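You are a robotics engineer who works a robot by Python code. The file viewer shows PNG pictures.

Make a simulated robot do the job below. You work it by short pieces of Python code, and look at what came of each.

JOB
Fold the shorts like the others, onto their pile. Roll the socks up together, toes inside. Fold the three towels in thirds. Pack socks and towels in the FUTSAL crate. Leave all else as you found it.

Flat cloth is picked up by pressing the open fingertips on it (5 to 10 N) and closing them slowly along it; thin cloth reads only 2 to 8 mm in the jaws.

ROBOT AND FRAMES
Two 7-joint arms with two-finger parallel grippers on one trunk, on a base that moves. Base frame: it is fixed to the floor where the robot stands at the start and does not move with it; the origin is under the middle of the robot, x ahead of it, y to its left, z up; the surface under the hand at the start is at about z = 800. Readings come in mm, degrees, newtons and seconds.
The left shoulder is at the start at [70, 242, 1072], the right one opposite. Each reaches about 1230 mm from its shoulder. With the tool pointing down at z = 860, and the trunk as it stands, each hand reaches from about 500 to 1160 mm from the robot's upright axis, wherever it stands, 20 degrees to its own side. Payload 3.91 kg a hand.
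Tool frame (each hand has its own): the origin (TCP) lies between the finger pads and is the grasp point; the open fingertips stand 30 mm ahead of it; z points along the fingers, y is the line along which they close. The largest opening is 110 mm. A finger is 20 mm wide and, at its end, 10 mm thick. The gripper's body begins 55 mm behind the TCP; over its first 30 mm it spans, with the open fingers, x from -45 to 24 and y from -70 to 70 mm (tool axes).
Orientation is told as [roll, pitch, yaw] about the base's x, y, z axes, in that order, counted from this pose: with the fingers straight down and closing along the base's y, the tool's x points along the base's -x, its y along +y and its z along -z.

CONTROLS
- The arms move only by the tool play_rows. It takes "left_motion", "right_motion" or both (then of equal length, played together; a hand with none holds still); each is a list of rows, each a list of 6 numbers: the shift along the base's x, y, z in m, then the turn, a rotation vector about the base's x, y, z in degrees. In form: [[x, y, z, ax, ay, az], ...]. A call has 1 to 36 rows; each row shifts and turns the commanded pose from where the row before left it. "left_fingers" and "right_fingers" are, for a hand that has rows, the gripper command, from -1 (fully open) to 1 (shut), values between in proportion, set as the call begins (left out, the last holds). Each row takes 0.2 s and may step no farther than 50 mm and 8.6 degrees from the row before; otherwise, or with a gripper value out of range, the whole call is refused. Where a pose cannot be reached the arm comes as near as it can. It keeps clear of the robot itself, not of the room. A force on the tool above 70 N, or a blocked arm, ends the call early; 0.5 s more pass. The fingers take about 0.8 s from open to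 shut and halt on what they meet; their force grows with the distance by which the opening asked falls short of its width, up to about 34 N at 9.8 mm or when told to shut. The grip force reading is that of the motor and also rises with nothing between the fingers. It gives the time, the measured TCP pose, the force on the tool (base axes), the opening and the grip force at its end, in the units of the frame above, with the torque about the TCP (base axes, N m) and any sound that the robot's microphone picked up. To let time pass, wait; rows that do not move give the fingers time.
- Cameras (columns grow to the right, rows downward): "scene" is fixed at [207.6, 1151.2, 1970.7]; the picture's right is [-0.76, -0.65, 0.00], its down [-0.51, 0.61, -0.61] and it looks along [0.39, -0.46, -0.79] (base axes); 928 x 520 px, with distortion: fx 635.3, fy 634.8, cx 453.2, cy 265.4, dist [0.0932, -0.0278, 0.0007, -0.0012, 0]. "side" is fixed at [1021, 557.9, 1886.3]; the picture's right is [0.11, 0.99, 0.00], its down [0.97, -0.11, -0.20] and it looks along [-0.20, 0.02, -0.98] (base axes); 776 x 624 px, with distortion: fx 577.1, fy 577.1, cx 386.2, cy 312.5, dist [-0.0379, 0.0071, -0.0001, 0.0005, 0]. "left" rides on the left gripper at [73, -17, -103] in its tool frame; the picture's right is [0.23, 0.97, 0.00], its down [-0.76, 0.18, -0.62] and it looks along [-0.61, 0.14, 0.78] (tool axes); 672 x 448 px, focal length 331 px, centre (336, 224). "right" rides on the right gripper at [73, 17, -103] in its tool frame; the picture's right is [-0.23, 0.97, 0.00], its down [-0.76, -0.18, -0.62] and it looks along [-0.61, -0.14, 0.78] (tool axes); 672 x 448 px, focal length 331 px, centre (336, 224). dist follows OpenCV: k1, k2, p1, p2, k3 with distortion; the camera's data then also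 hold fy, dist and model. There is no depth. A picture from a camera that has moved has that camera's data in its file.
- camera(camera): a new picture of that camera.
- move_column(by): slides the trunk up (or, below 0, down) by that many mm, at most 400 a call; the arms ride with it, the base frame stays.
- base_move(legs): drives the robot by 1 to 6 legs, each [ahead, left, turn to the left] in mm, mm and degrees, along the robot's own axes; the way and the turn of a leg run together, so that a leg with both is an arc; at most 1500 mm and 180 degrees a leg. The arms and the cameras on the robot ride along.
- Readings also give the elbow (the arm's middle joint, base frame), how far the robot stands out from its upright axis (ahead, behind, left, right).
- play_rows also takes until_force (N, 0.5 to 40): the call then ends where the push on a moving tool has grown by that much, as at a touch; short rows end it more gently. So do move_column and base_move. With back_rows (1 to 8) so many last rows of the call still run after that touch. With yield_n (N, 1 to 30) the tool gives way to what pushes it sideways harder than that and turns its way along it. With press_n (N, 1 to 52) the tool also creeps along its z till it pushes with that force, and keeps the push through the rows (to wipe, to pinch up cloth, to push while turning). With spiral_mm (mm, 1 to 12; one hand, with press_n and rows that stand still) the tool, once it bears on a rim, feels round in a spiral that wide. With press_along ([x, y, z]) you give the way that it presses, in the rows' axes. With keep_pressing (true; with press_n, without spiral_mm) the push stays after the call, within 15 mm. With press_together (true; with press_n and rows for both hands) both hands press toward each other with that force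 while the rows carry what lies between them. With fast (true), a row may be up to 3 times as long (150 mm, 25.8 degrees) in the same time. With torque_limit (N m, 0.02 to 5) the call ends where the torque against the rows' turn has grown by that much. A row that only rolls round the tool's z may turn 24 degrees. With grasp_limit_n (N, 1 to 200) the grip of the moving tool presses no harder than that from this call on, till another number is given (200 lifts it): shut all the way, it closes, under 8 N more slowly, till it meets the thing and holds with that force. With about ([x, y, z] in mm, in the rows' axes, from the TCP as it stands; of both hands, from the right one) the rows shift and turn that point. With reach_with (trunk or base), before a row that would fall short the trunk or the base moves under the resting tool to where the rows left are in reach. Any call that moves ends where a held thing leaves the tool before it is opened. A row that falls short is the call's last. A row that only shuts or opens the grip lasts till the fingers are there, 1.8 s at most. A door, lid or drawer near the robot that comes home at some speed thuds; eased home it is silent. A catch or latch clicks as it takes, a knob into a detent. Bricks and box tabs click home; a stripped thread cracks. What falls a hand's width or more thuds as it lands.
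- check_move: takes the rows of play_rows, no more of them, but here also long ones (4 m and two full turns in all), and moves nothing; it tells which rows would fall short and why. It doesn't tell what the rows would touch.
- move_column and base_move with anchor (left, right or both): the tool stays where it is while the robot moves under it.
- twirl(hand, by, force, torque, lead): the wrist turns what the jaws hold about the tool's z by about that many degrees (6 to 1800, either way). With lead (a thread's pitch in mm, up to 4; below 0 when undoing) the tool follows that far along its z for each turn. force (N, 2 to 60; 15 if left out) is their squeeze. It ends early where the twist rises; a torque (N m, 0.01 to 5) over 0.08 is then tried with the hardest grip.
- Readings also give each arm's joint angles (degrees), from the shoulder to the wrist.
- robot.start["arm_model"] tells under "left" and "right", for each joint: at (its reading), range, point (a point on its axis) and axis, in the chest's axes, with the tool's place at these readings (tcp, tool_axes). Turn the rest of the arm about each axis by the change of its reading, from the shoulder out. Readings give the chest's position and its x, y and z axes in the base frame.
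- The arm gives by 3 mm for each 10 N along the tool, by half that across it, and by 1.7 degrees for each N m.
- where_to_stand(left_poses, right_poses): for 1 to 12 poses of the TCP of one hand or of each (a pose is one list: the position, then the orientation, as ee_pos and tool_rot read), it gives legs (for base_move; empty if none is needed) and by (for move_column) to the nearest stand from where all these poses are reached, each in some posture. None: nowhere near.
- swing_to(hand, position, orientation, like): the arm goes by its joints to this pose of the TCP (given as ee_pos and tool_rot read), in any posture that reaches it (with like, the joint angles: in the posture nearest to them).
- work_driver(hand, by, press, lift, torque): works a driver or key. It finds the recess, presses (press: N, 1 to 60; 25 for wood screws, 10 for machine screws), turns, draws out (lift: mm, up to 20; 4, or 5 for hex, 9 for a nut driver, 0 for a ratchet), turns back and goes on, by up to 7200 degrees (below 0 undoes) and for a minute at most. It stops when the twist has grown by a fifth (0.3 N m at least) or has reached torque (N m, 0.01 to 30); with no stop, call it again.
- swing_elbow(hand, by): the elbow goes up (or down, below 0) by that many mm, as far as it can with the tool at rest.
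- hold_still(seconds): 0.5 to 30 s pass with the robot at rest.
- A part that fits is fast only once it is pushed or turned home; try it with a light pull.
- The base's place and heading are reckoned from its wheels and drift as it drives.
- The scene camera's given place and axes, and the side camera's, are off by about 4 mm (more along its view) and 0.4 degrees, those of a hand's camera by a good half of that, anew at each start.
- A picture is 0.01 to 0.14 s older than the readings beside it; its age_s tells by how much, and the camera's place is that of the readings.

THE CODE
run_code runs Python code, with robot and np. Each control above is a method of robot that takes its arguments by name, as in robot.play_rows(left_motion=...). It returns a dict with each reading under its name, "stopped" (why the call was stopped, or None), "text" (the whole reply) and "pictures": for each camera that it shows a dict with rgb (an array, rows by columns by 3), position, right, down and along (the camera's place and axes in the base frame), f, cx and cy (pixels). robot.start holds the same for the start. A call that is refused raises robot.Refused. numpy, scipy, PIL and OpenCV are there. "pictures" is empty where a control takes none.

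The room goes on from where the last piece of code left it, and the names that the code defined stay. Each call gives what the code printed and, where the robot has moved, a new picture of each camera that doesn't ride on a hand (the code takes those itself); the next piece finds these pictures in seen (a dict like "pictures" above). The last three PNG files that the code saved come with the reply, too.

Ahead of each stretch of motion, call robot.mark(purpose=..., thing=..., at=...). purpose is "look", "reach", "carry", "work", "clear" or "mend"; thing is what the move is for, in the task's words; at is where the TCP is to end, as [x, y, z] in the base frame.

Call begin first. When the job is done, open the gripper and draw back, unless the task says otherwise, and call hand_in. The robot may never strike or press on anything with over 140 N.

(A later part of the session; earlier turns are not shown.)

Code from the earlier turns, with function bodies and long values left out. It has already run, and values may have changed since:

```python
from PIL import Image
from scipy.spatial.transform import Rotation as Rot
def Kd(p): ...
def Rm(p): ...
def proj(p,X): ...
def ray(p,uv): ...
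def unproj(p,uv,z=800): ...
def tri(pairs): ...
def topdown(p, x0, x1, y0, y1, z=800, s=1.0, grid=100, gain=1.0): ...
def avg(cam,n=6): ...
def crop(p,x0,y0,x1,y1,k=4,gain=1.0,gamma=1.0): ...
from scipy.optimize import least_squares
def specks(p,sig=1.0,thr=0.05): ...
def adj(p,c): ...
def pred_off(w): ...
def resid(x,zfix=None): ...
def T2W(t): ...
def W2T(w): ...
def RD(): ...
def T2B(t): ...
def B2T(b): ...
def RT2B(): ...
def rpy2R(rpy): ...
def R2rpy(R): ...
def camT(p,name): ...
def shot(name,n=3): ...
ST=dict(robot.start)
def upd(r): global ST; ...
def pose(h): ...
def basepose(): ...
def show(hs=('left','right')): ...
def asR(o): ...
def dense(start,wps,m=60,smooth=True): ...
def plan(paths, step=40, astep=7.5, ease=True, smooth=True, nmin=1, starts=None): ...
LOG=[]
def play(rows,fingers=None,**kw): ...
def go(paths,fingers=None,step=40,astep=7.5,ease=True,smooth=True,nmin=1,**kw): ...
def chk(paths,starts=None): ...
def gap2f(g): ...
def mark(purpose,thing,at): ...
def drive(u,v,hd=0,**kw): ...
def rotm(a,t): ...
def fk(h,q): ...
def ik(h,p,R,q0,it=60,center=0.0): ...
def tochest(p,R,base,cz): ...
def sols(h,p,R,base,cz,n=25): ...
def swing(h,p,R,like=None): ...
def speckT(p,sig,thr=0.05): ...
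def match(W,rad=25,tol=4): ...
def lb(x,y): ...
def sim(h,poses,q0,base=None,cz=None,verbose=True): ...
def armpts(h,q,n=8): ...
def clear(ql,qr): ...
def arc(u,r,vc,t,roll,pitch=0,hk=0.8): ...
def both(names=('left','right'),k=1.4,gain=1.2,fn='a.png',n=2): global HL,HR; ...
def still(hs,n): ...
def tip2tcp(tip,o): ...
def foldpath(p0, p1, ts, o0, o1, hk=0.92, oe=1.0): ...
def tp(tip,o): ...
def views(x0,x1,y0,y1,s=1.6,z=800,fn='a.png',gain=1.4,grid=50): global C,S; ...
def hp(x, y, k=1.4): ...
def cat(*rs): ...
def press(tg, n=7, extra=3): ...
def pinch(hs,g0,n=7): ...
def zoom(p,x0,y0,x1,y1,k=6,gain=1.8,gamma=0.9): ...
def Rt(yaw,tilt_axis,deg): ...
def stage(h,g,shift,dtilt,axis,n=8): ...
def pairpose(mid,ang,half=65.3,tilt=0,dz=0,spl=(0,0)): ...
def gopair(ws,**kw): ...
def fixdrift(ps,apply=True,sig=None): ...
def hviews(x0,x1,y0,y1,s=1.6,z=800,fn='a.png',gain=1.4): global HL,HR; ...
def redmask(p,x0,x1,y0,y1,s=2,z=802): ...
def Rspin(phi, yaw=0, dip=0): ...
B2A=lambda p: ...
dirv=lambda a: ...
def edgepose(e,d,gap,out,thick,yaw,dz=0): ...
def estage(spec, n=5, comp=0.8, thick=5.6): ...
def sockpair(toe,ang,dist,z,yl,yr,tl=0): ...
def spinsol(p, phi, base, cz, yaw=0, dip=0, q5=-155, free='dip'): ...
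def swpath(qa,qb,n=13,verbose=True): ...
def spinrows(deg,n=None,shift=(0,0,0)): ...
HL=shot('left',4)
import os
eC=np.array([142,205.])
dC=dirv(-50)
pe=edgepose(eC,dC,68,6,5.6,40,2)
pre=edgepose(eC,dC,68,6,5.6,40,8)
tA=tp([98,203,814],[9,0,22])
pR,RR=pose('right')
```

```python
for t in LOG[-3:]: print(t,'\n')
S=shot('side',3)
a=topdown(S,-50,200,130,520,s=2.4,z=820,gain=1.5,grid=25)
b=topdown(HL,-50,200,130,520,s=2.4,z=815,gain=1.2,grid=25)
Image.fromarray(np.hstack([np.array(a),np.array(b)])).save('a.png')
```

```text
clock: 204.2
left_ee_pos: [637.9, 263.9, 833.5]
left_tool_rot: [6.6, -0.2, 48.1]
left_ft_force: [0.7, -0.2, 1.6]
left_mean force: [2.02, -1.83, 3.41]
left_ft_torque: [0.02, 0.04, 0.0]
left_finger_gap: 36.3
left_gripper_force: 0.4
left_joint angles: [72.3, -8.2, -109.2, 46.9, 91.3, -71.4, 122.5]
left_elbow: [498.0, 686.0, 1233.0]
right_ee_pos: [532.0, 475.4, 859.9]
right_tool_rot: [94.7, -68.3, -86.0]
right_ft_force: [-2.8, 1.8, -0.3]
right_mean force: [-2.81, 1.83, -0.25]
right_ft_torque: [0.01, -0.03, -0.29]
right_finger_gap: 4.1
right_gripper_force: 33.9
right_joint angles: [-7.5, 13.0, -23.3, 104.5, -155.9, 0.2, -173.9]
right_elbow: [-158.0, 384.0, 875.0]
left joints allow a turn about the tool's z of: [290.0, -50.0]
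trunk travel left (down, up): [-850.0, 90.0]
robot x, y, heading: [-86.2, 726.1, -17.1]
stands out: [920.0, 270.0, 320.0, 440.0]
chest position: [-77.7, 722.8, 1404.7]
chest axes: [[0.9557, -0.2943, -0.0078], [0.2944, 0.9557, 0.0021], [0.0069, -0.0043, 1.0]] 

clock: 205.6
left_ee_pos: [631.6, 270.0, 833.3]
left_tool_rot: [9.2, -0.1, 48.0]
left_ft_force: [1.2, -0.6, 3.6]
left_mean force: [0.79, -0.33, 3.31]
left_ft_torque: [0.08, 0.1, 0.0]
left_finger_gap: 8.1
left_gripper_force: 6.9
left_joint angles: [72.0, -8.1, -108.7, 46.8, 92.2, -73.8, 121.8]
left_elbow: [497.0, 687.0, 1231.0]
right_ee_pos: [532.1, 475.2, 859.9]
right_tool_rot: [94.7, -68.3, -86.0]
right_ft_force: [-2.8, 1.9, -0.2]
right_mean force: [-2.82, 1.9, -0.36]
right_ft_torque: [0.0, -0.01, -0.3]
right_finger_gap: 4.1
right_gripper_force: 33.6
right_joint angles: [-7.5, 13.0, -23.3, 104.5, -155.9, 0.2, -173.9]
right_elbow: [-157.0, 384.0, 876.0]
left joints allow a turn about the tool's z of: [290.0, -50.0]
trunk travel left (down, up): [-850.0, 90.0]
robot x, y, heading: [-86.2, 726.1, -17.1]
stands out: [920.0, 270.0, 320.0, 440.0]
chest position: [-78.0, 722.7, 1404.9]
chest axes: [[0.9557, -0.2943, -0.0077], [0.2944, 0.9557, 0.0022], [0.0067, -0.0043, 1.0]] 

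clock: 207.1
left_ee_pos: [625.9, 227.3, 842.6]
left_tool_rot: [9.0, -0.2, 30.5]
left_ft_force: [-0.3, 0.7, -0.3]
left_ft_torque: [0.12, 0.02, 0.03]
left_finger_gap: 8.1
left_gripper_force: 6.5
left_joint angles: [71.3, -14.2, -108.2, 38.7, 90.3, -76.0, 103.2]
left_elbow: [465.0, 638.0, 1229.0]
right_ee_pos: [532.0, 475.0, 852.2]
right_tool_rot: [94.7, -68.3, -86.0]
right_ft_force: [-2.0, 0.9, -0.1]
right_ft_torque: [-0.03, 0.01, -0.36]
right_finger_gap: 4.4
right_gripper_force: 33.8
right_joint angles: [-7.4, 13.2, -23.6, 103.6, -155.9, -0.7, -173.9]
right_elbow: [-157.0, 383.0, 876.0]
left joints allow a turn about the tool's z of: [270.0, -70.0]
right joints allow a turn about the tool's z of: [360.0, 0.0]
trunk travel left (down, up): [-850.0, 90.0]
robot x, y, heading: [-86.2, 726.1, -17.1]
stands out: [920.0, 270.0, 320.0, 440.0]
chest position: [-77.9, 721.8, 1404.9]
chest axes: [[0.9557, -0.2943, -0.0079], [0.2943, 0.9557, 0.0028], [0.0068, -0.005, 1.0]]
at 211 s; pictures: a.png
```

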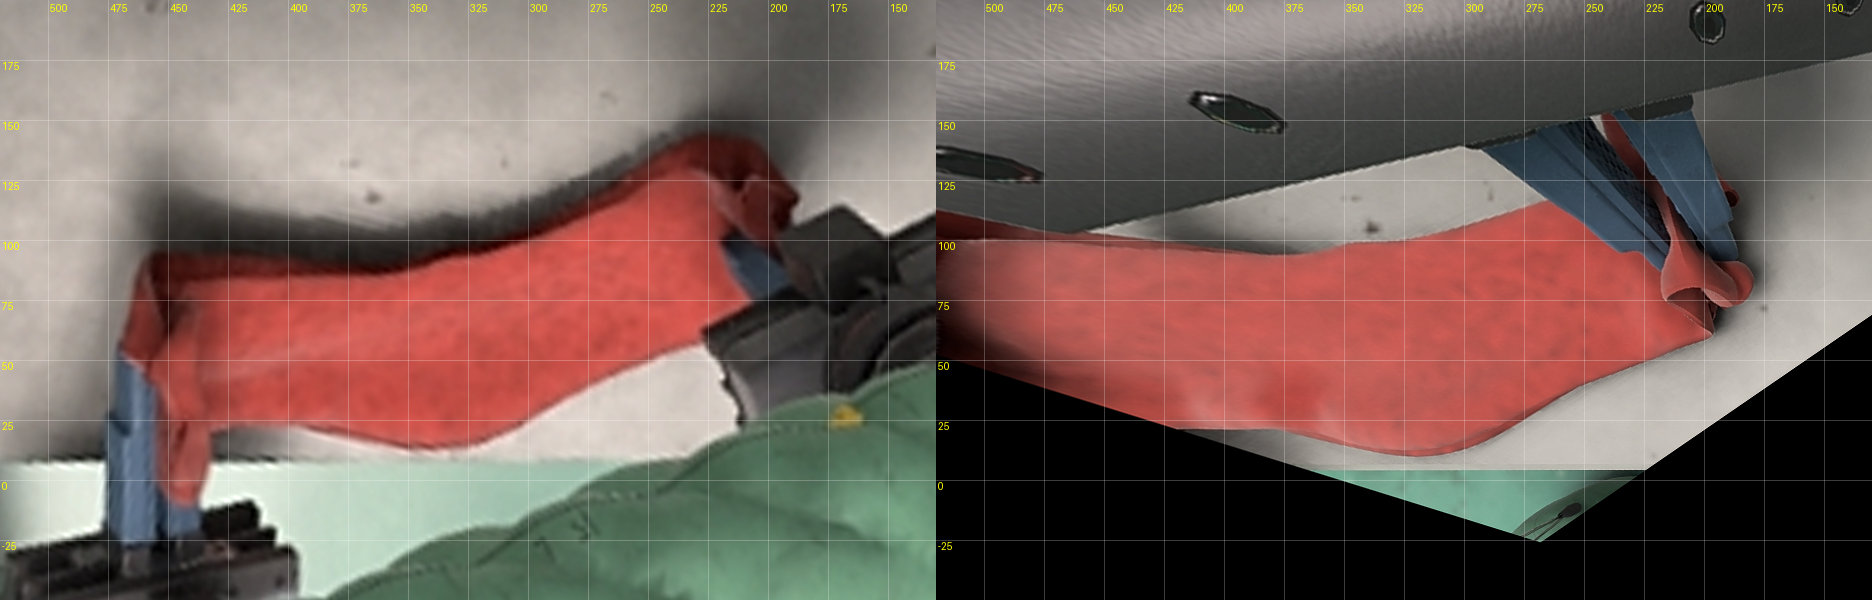

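```python
b=basepose(); cz=ST['chest position'][2]; q0=np.array(ST['right_joint angles']); print(b,cz,q0)
print(robot.start['arm_model']['right'] if False else '')
def spinsol2(p,q5,q7,base,cz,yaw=0,x0=None):
    def f(x):
        q=np.r_[x[:4],q5,0,q7]; pc,Rc=tochest(p,Rspin(x[4],yaw,x[5]),base,cz); t,R,_,_=fk('right',q)
        return np.r_[(t-pc),Rot.from_matrix(R@Rc.T).as_rotvec()*300]
    s=least_squares(f,x0 if x0 is not None else [-5,15,-24,105,-158+(q5+156)+(q7+174),0]); q=np.r_[s.x[:4],q5,0,q7]
    return q,s.x[4],s.x[5],np.abs(s.fun).max()
for p,q5 in [([43,457,852],-156),([43,410,850],0),([43,352,850],155)]:
    q,phi,dip,e=spinsol2(np.array(p,float),q5,-174,b,cz); print(p,q.round(1),round(phi,1),round(dip,2),round(e,3))
    print(swpath(q0,q,n=7))
print([ (j['range']) for j in robot.start['arm_model']['right']['joints']] if 'joints' in robot.start['arm_model']['right'] else robot.start['arm_model']['right'])
```

```text
[-532.66678589  794.73383586  -25.39835127] 1404.8 [  -7.4   13.2  -23.6  103.6 -155.9   -0.7 -173.9]

[43, 457, 852] [  -8.1   13.2  -23.4  103.5 -156.     0.  -174. ] -158.7 -1.14 0.0
[[ 49. 457. 862.]
 [ 48. 457. 860.]
 [ 47. 457. 859.]
 [ 46. 457. 857.]
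 [ 45. 457. 855.]
 [ 44. 457. 854.]
 [ 43. 457. 852.]]
(0, 0)
[43, 410, 850] [  -6.1   17.5  -23.   102.5    0.     0.  -174. ] -7.5 -0.19 0.0
[[ 49. 457. 862.]
 [ 48. 448. 859.]
 [ 47. 441. 857.]
 [ 46. 433. 854.]
 [ 45. 425. 852.]
 [ 44. 418. 851.]
 [ 43. 410. 850.]]
(2, 0)
[43, 352, 850] [  -3.6   22.9  -23.   101.1  155.     0.  -174. ] 141.5 1.21 0.0
[[ 49. 457. 862.]
 [ 48. 439. 858.]
 [ 47. 423. 854.]
 [ 46. 406. 851.]
 [ 45. 389. 850.]
 [ 44. 371. 850.]
 [ 43. 352. 850.]]
(5, 0)
{'at': [103.65, 27.47, -87.59, 99.5, -76.8, 96.26, -106.99], 'range': [[-66.0, 170.0], [-23.0, 147.0], [-147.0, 147.0], [2.0, 144.0], [-164.0, 164.0], [-115.0, 115.0], [-172.0, 172.0]], 'point': [[62.6, -159.8, 0.6], [62.6, -246.4, 0.3], [202.2, -321.4, 34.9], [544.3, -463.4, 121.6], [624.6, -323.2, 149.3], [722.7, -0.7, 189.5], [723.4, -0.4, 134.5]], 'axis': [[0.0, -1.0, -0.0037], [0.2427, 0.0036, -0.9701], [0.8607, -0.4621, 0.2136], [-0.2613, -0.0408, 0.9644], [0.2889, 0.95, 0.1185], [-0.9563, 0.2921, -0.01], [0.0123, 0.0062, -0.9999]], 'slides': [False, False, False, False, False, False, False], 'tcp': [725.0, 0.5, -0.5], 'tool_axes': [[-0.9999, 0.0, -0.0123], [-0.0001, 1.0, 0.0062], [0.0123, 0.0062, -0.9999]]}
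at 211 s; pictures: none, as the robot has not moved
```

```python
p=np.array([43,410,850.]); q,phi,dip,e=spinsol2(p,0,-168,b,cz); print(q.round(1),phi,dip)
mark('work','socks',p)
r=swing('right',p,Rspin(phi,0,dip-0.6),like=q); print(r['stopped']); show(['left','right'])
both(fn='a.png')
S=shot('side',3)
a=topdown(S,-50,200,130,520,s=2.4,z=830,gain=1.5,grid=25); a.save('b.png')
```

```text
[  -6.1   17.5  -23.   102.5    0.     0.  -168. ] -1.495889997057774 -0.19352935740464508
None
t 215.7 stopped None base [-532.7  794.7  -25.4] chest z 1404.6
left [100.1 198.6 842.9] [ 9.  -0.2 22.2] F [-0.4  1.5  0. ] gap 8.1 grip 6.4 q [71, -14, -108, 39, 90, -76, 103] elb [1.00e+00 6.29e+02 1.23e+03]
right [ 43.1 410.1 849.3] [113.6  88.1 -66.5] F [-2.1  0.3 -0.5] gap 4.1 grip 33.7 q [-6, 17, -22, 103, -31, 1, -138] elb [-652.  429.  882.]
at 217 s; pictures: scene, side, a.png, b.png
```

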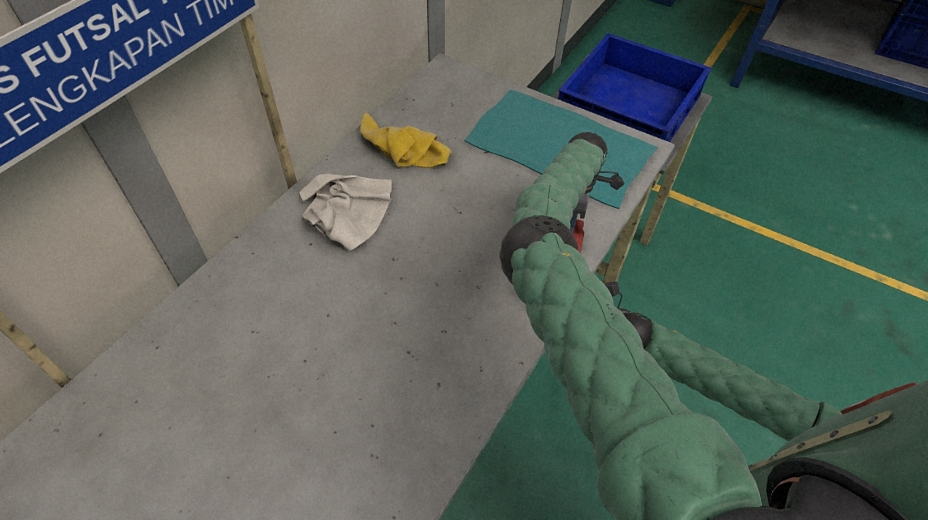

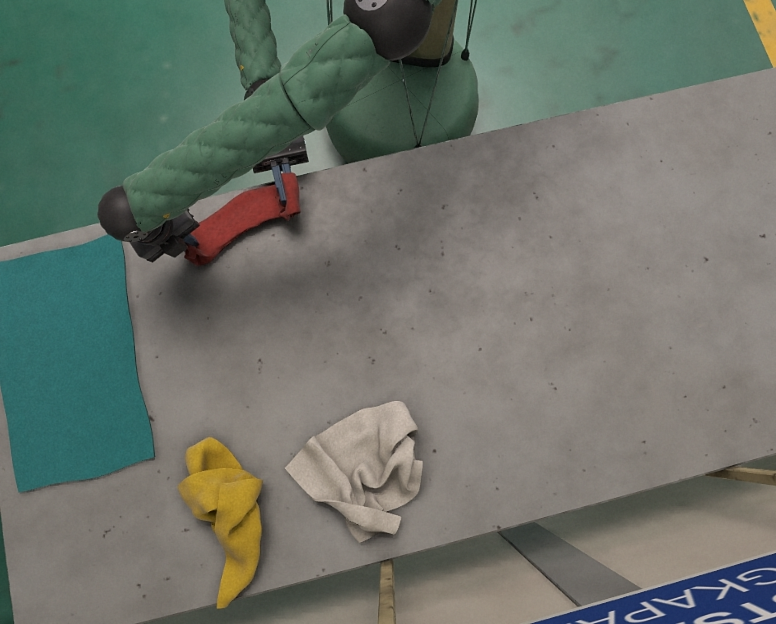

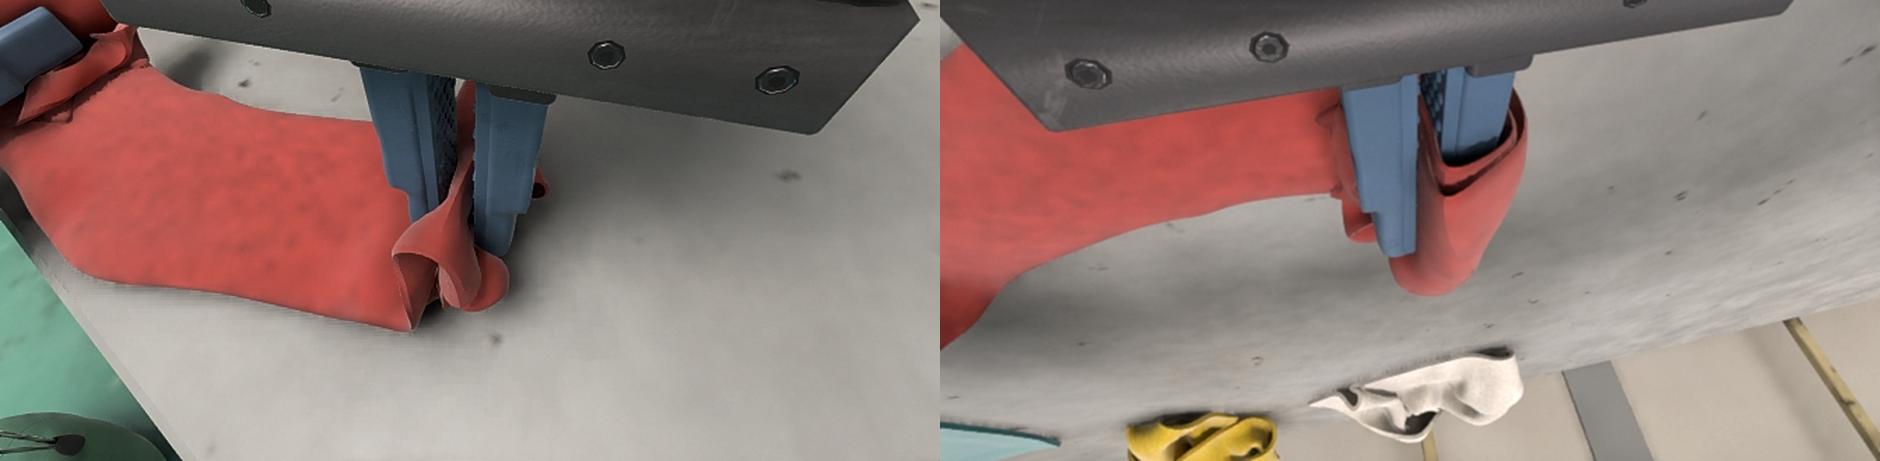

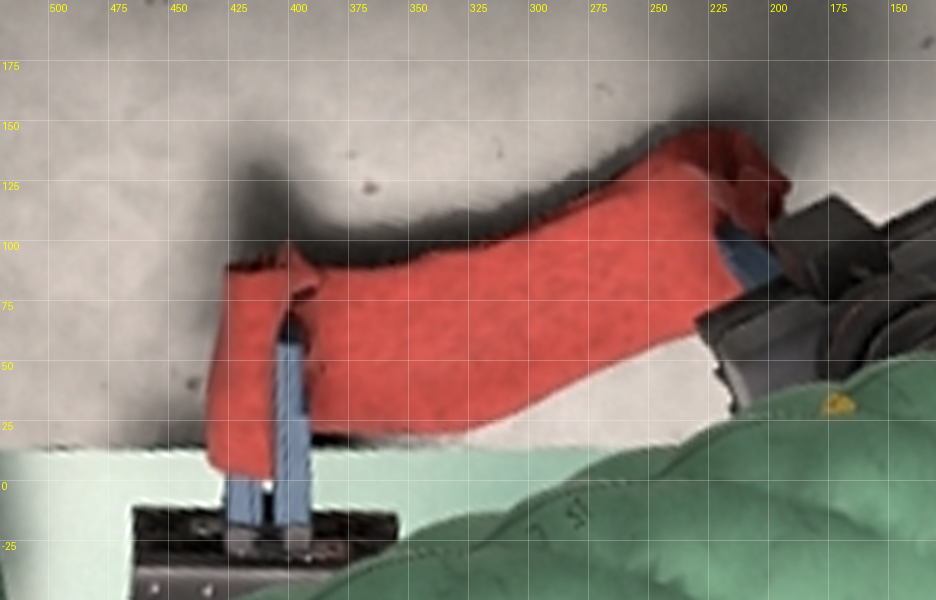

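```python
p=np.array([43,333,849.]); q,phi,dip,e=spinsol2(p,155,-145,b,cz); print(q.round(1),phi,dip)
mark('work','socks',p)
r=swing('right',p,Rspin(phi,0,dip-0.6),like=q); print(r['stopped']); show(['left','right'])
both(fn='a.png')
S=shot('side',3)
a=topdown(S,-50,200,130,520,s=2.4,z=830,gain=1.5,grid=25); a.save('b.png')
```

```text
[  -2.7   24.8  -23.3  100.4  155.     0.  -145. ] 168.5320607672354 1.8773510005833627
None
t 222.6 stopped None base [-532.7  794.7  -25.4] chest z 1404.1
left [100.2 198.5 843.2] [ 8.9 -0.2 22.2] F [ 0.2 -0.1 -0.1] gap 8.1 grip 7.2 q [72, -14, -108, 39, 90, -76, 104] elb [   2.  630. 1230.]
right [ 43.  333.  848.5] [-83.5 -78.5  83.8] F [-2.   2.3 -0.7] gap 4.1 grip 34.8 q [-2, 24, -23, 101, 128, -1, -119] elb [-650.  357.  904.]
at 224 s; pictures: scene, side, a.png, b.png
```

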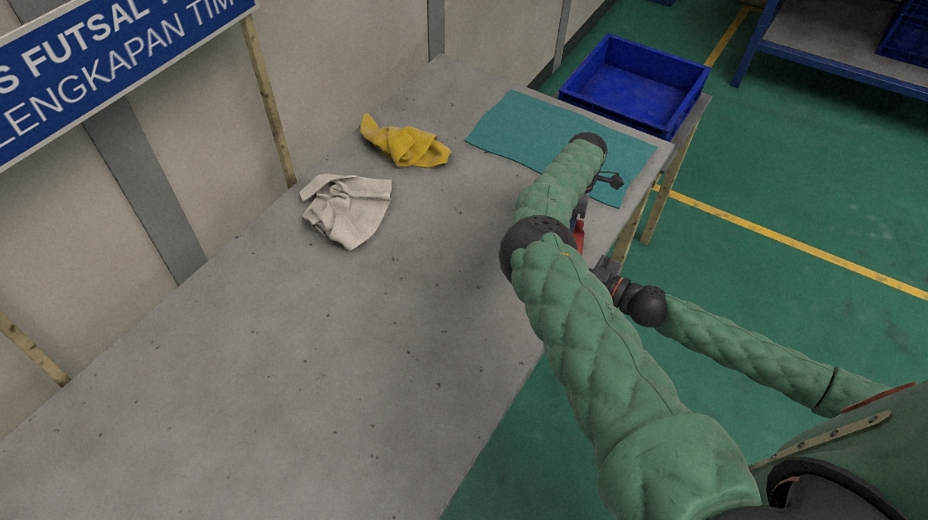

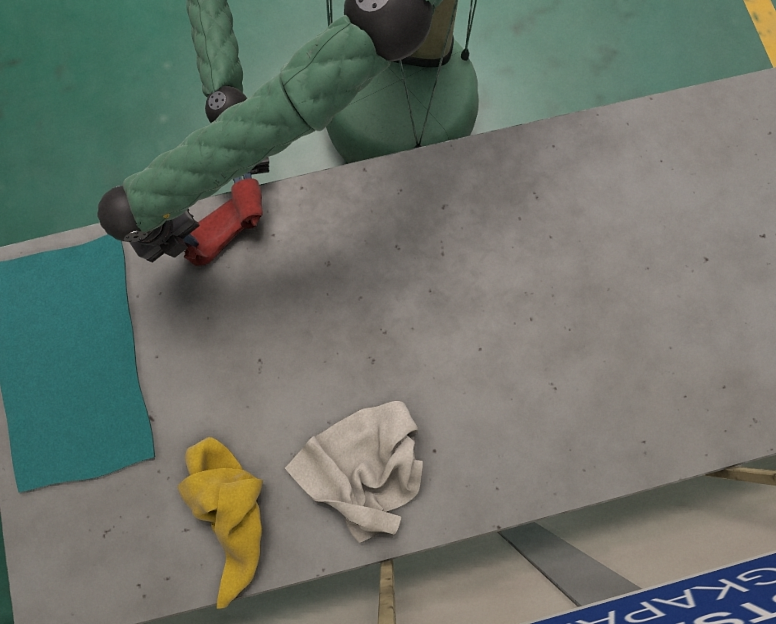

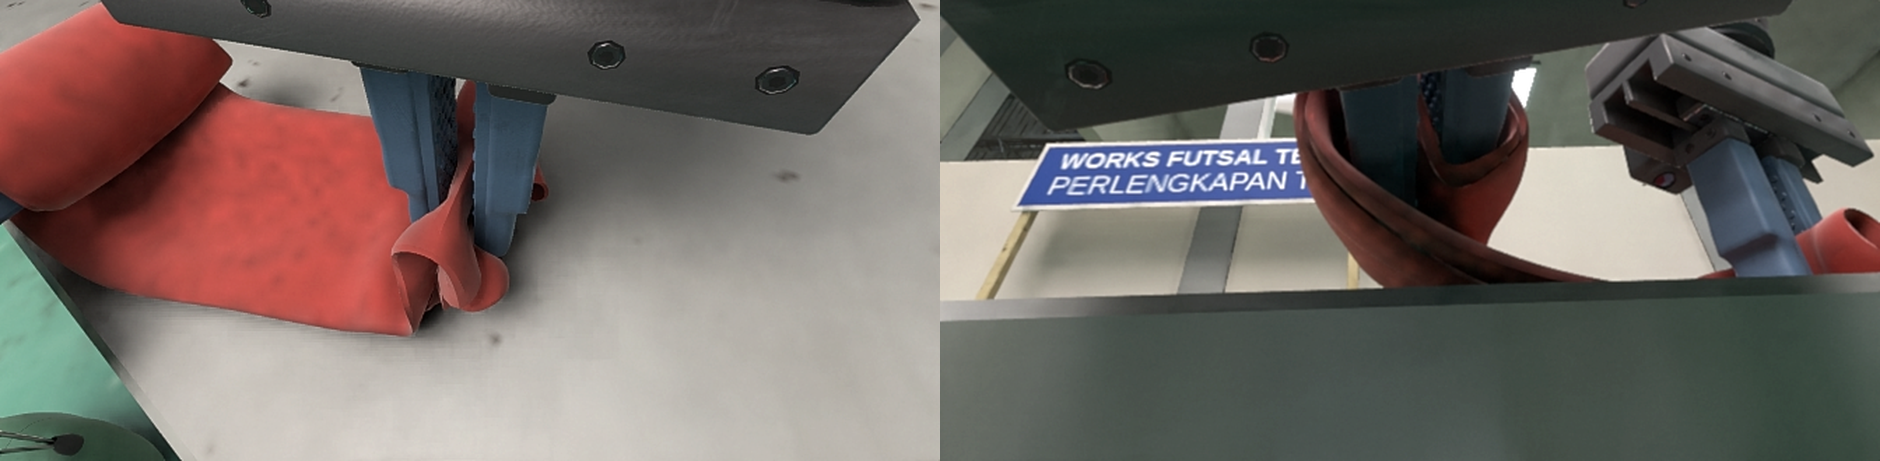

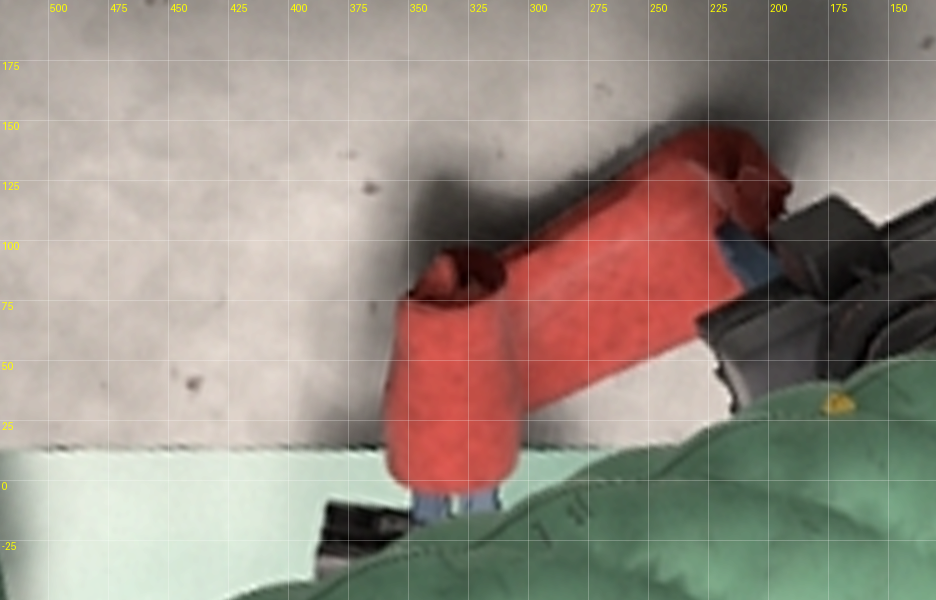

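```python
def spinmove(deg,shift,n):
    p,R=pose('right'); return np.tile(np.r_[RT2B()@np.asarray(shift,float)/1000/n,RT2B()@R[:,2]*deg/n],(n,1))
n=22
rR=spinmove(180,[0,0,-14],n)
pL,RL=pose('left'); tip0=pL+RL[:,2]*30; print(tip0)
# feed so that the free length shrinks evenly
tips=[];Rs=[]
A0=np.array([56,333.]); L0=np.linalg.norm(tip0[:2]-A0)
for k in range(1,n+1):
    t=k/n; L=L0-79*t+3*min(1,t*4); u=tip0[0]+(74-tip0[0])*min(1,t*1.6)
    v=333-np.sqrt(L**2-(u-56-4*t)**2); tips.append([u,v,tip0[2]+(806-tip0[2])*t]); Rs.append(rpy2R([9+6*t,0,22-16*min(1,t*1.3)]))
def poserows(h,poses):
    p,R=pose(h); out=[]
    for q,Q in poses:
        out.append(np.r_[RT2B()@(q-p)/1000,RT2B()@np.degrees(Rot.from_matrix(Q@R.T).as_rotvec())]); p,R=q,Q
    return np.array(out)
PL=[tp(t,R) for t,R in zip(tips,Rs)]; rL=poserows('left',PL); print(np.round(tips[::3],1),tips[-1])
print(robot.check_move(left_motion=rL.round(6).tolist(),right_motion=rR.round(6).tolist())['text'])
print(robot.check_move(right_motion=np.vstack([rR,spinmove(130,[0,-55,-4],14)]).round(6).tolist())['text'])
```

```text
[ 98.55557558 202.88586396 813.5613846 ]
[[ 96.8 205.5 813.2]
 [ 91.4 213.2 812.2]
 [ 86.1 221.9 811.2]
 [ 80.7 231.6 810.1]
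 [ 75.3 241.3 809.1]
 [ 74.  252.  808.1]
 [ 74.  262.8 807. ]
 [ 74.  273.7 806. ]] [np.float64(74.0), np.float64(273.73458170625395), np.float64(806.0)]
every row is in reach
every row is in reach
at 227 s; pictures: scene, side
```

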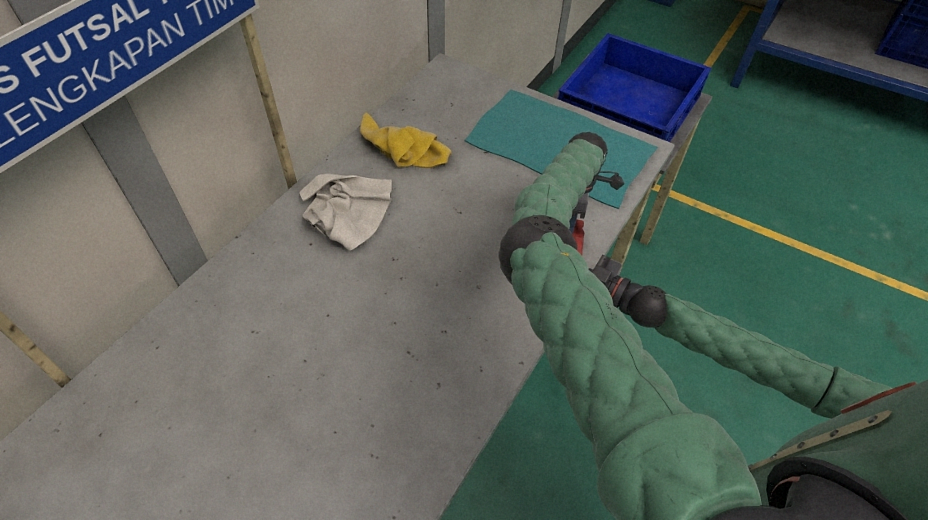

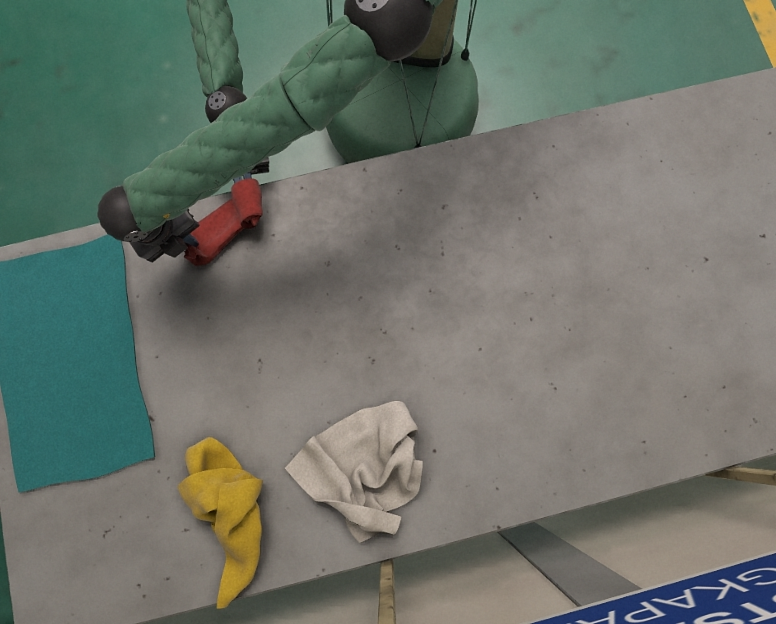

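```python
mark('work','socks',PL[-1][0])
r=play({'left':rL,'right':rR}); show(['left','right'])
both(fn='a.png')
S=shot('side',3)
a=topdown(S,-50,200,180,480,s=2.8,z=830,gain=1.5,grid=25); a.save('b.png')
```

```text
t 231.5 stopped None base [-532.7  794.7  -25.4] chest z 1404.2
left [ 74.6 266.2 834.6] [14.6  0.3  5.7] F [ 0.1 -0.3  0.4] gap 8.1 grip 5.9 q [73, -7, -111, 55, 88, -79, 96] elb [  47.  678. 1239.]
right [ 43.1 332.7 835.5] [ 84.8  78.6 -94.9] F [-2.   1.9  0.1] gap 4.1 grip 33.8 q [-3, 22, -21, 99, 140, -3, 48] elb [-649.  369.  899.]
at 233 s; pictures: scene, side, a.png, b.png
```

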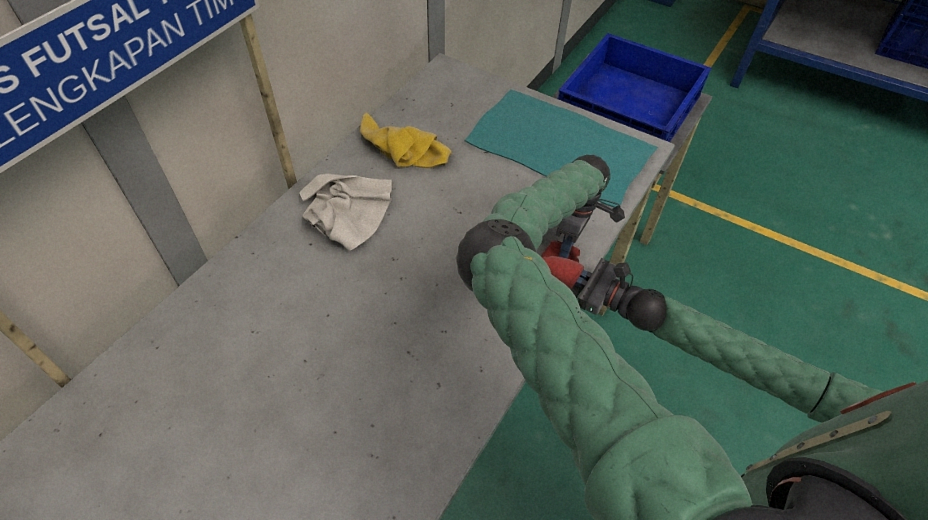

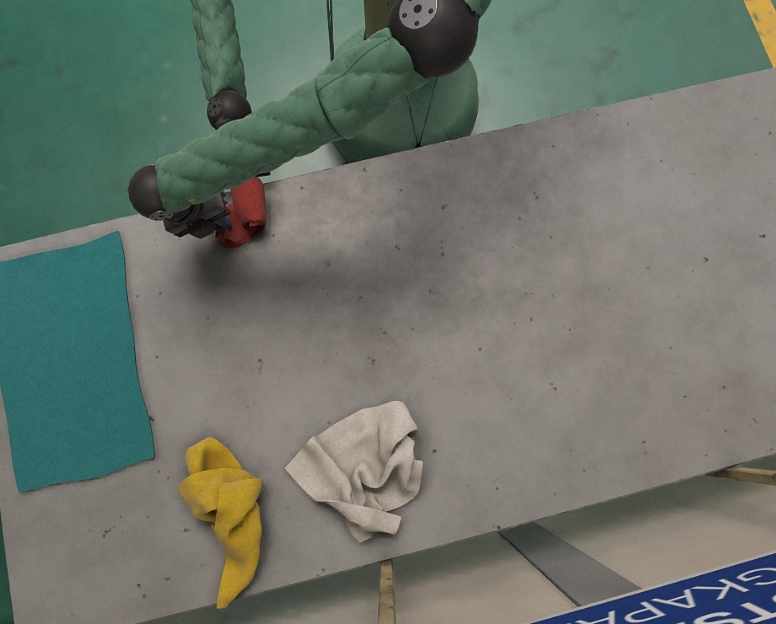

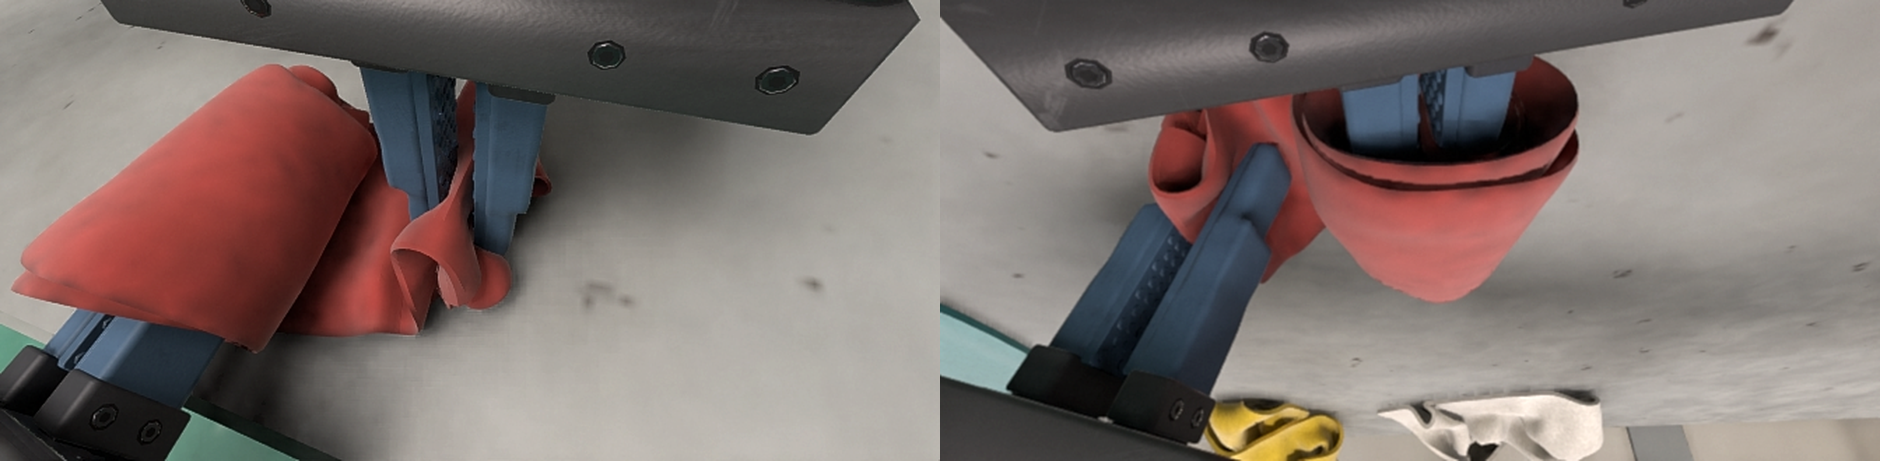

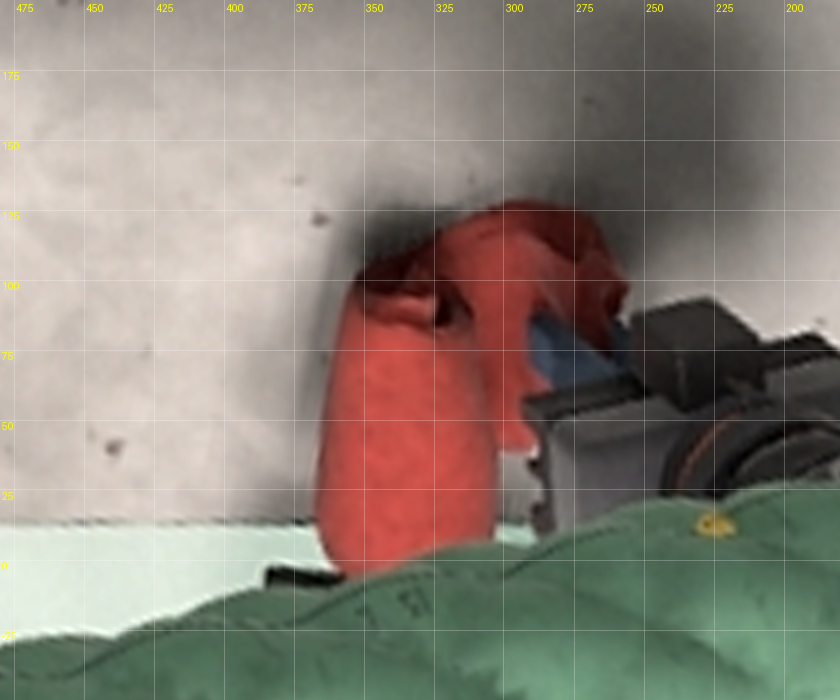

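```python
pR,RR=pose('right')
rR=spinmove(24,[0,0,-4],3)
PL=[tp([74,274-k*1.0,805.5],[14.6-k*3,0,5.7]) for k in (1,2,3)]
mark('work','socks',pR+[0,0,-4])
r=play({'left':poserows('left',PL),'right':rR}); show(['left','right'])
end=tp([112,205,850],[0,0,4])
mark('clear','socks',end[0])
PL=[tp([74,268,806],[4,0,5]),tp([74,263,807],[2,0,5]),tp([74,257,807.5],[0,0,5]),tp([75,245,808],[0,0,5]),tp([76,230,810],[0,0,5]),tp([80,215,818],[0,0,5]),tp([95,207,836],[0,0,4]),end]
r=play({'left':poserows('left',PL)},{'left':gap2f(32)}); show(['left','right'])
both(fn='a.png')
S=shot('side',3)
a=topdown(S,-50,200,180,480,s=2.8,z=815,gain=1.5,grid=25); a.save('b.png')
```

```text
t 234.2 stopped None base [-532.7  794.7  -25.4] chest z 1404.4
left [ 73.4 268.3 835.4] [ 6.1 -0.2  5.9] F [-0.8  3.3  0.9] gap 8.5 grip 7.7 q [74, -3, -110, 62, 84, -71, 101] elb [  70.  709. 1242.]
right [ 42.8 331.8 831.4] [-85.2  77.3  94.8] F [-2.  -1.  -0.2] gap 4.1 grip 33.9 q [-3, 22, -21, 98, 142, -3, 70] elb [-649.  373.  898.]
t 236.3 stopped None base [-532.7  794.7  -25.4] chest z 1404.4
left [112.1 204.8 879.2] [-0.3  0.3  3.8] F [-0.3 -0.4 -0.2] gap 32.6 grip 0.1 q [75, -7, -107, 53, 87, -68, 92] elb [  54.  677. 1257.]
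right [ 42.7 332.7 831.2] [-85.1  77.4  95. ] F [-2.2  2.4  0.1] gap 4.1 grip 33.5 q [-3, 22, -21, 99, 142, -3, 70] elb [-649.  373.  898.]
at 236 s; pictures: scene, side, a.png, b.png
```

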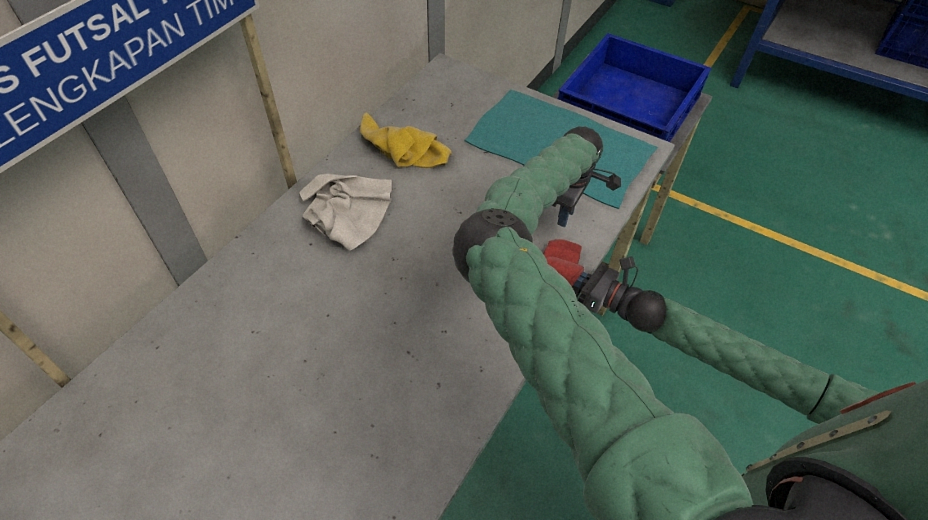

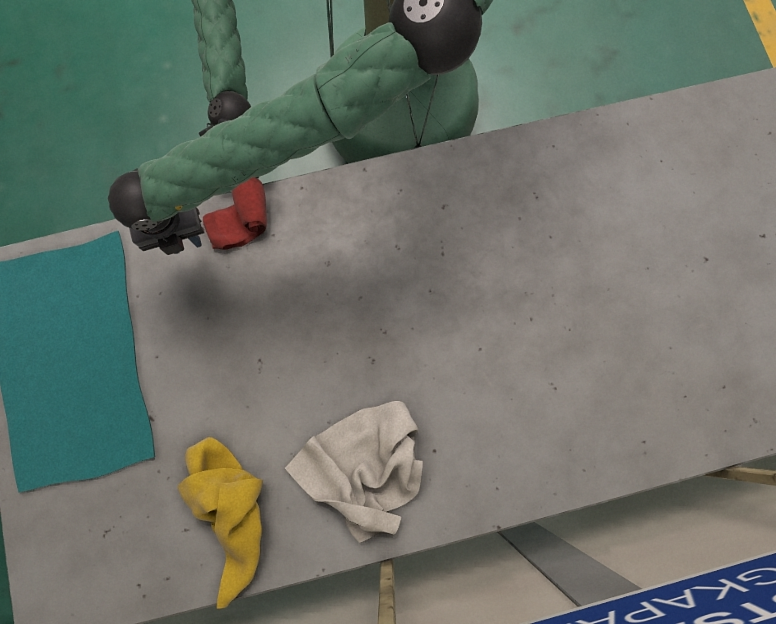

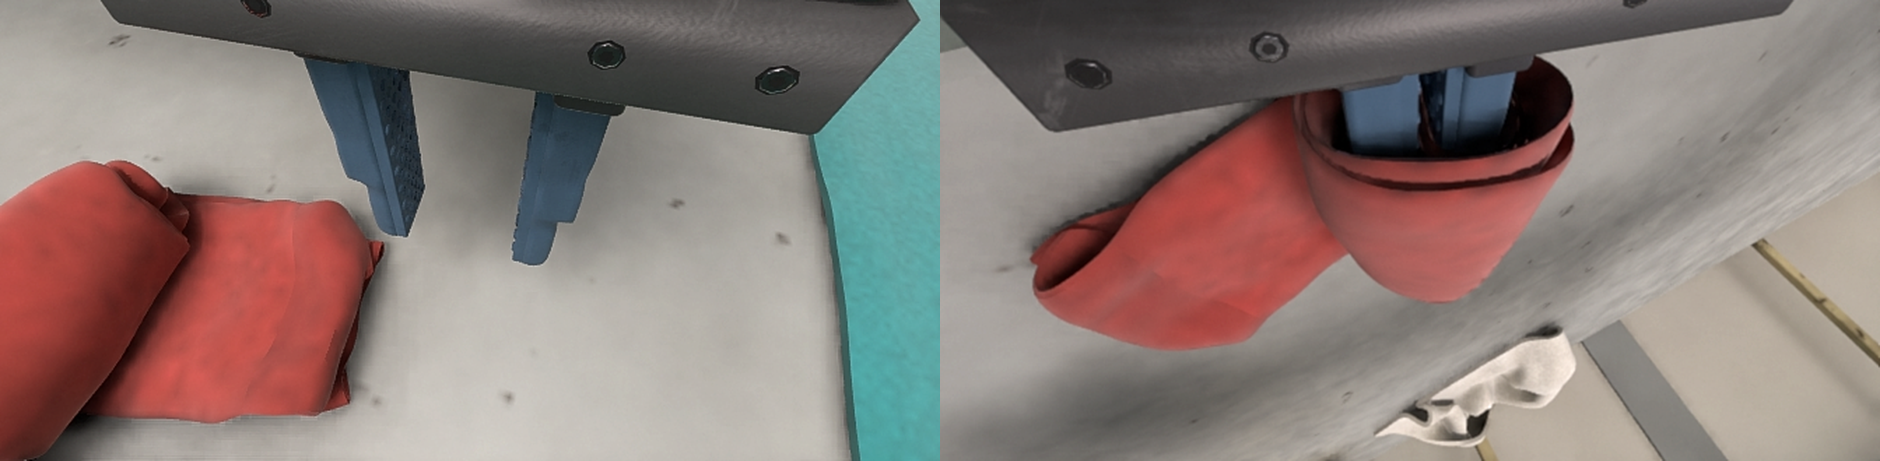

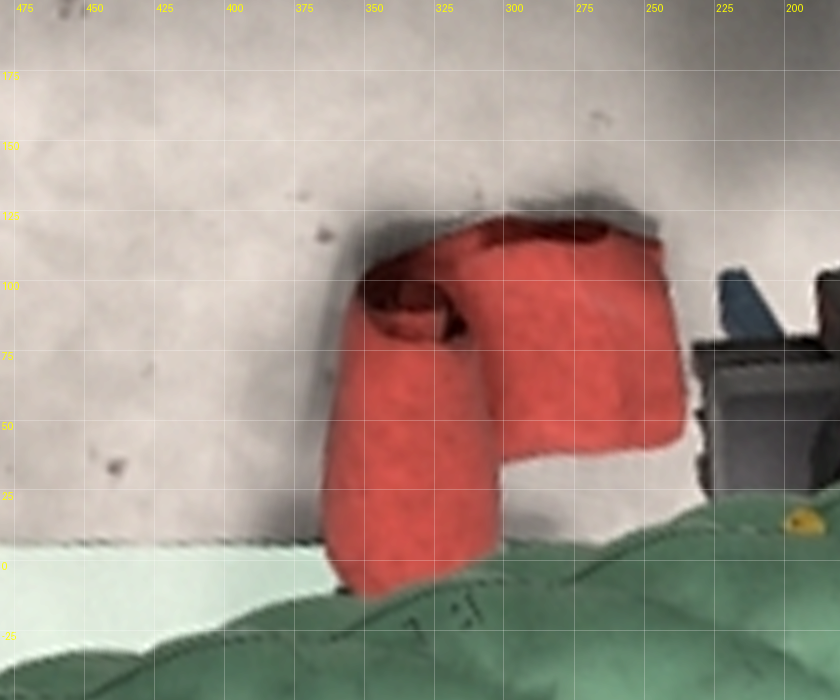

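```python
import linecache
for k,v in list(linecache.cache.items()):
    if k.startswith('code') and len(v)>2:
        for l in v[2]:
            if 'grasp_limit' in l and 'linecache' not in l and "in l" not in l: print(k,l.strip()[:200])
for deg in (112,116,120,124):
    rR=spinmove(deg,[0,-54,-2],15)
    print(deg,robot.check_move(right_motion=rR.round(6).tolist())['text'][:400])
```

```text
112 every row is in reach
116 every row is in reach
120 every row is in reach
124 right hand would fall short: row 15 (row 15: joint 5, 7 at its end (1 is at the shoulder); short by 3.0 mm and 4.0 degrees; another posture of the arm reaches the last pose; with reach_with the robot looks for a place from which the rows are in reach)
at 236 s; pictures: scene, side
```

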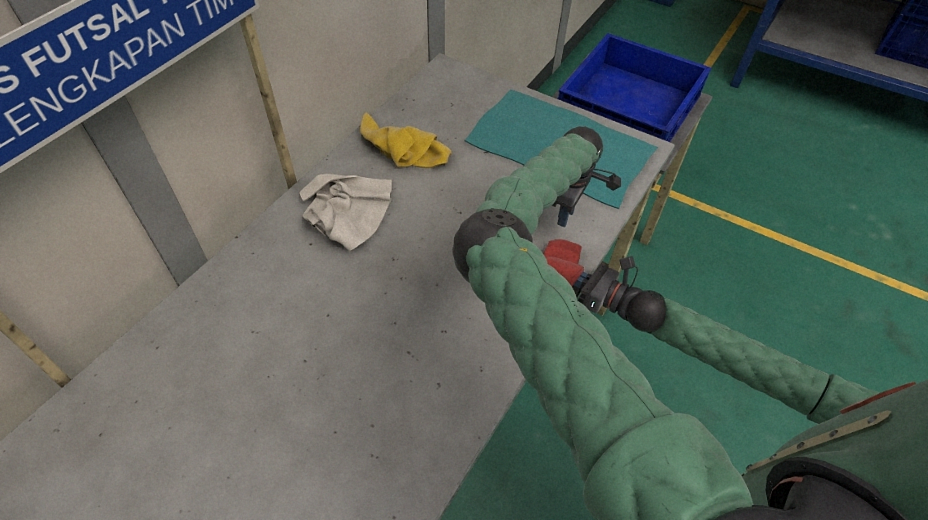

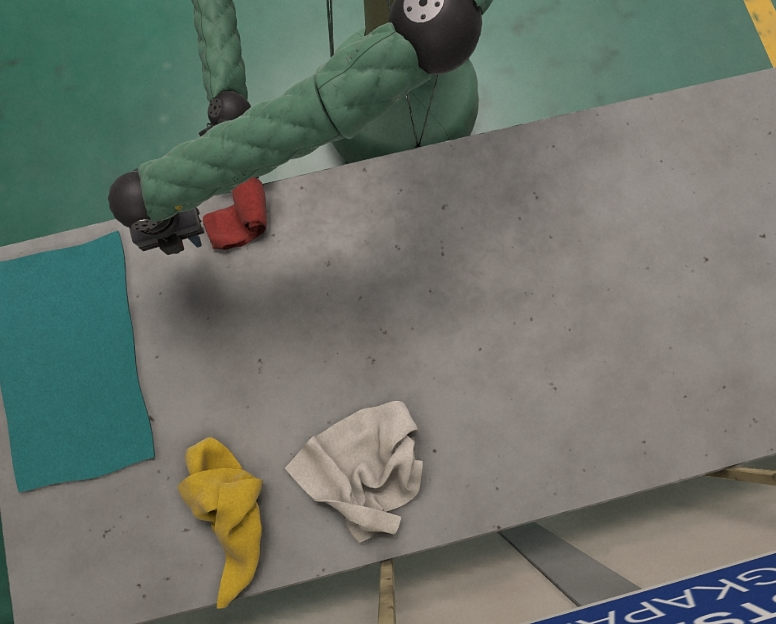

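```python
n=15
rR=spinmove(117,[0,-53,-3],n)
hov=tp([90,280,878],[0,0,0])
rl=plan({'left':[tp([105,215,876],[0,0,3]),hov]},step=40,nmin=n)['left']; print(len(rl))
mark('work','socks',pose('right')[0]+[0,-53,-3])
r=play({'left':rl,'right':rR},{'left':gap2f(78)}); show(['left','right'])
both(fn='a.png')
S=shot('side',3);C=shot('scene',3)
Image.fromarray(np.hstack([np.array(zoom(S,[60,280,830],60,6) if False else topdown(S,-50,200,180,400,s=3,z=825,gain=1.5,grid=25)),np.array(topdown(C,-50,200,180,400,s=3,z=825,gain=1.5,grid=25))])).save('b.png')
```

```text
15
t 239.9 stopped None base [-532.7  794.7  -25.4] chest z 1403.6
left [ 90.1 279.3 908.8] [ 0.3 -0.3  0.3] F [ 0.  -0.5  0.2] gap 78.1 grip 0.0 q [79, 3, -108, 72, 84, -69, 98] elb [ 108.  751. 1288.]
right [ 42.9 279.8 828.2] [-88.9 -39.7  89.6] F [-2.3  2.1  1.6] gap 4.1 grip 34.3 q [0, 26, -22, 96, 165, -6, 169] elb [-645.  328.  914.]
at 240 s; pictures: scene, side, a.png, b.png
```

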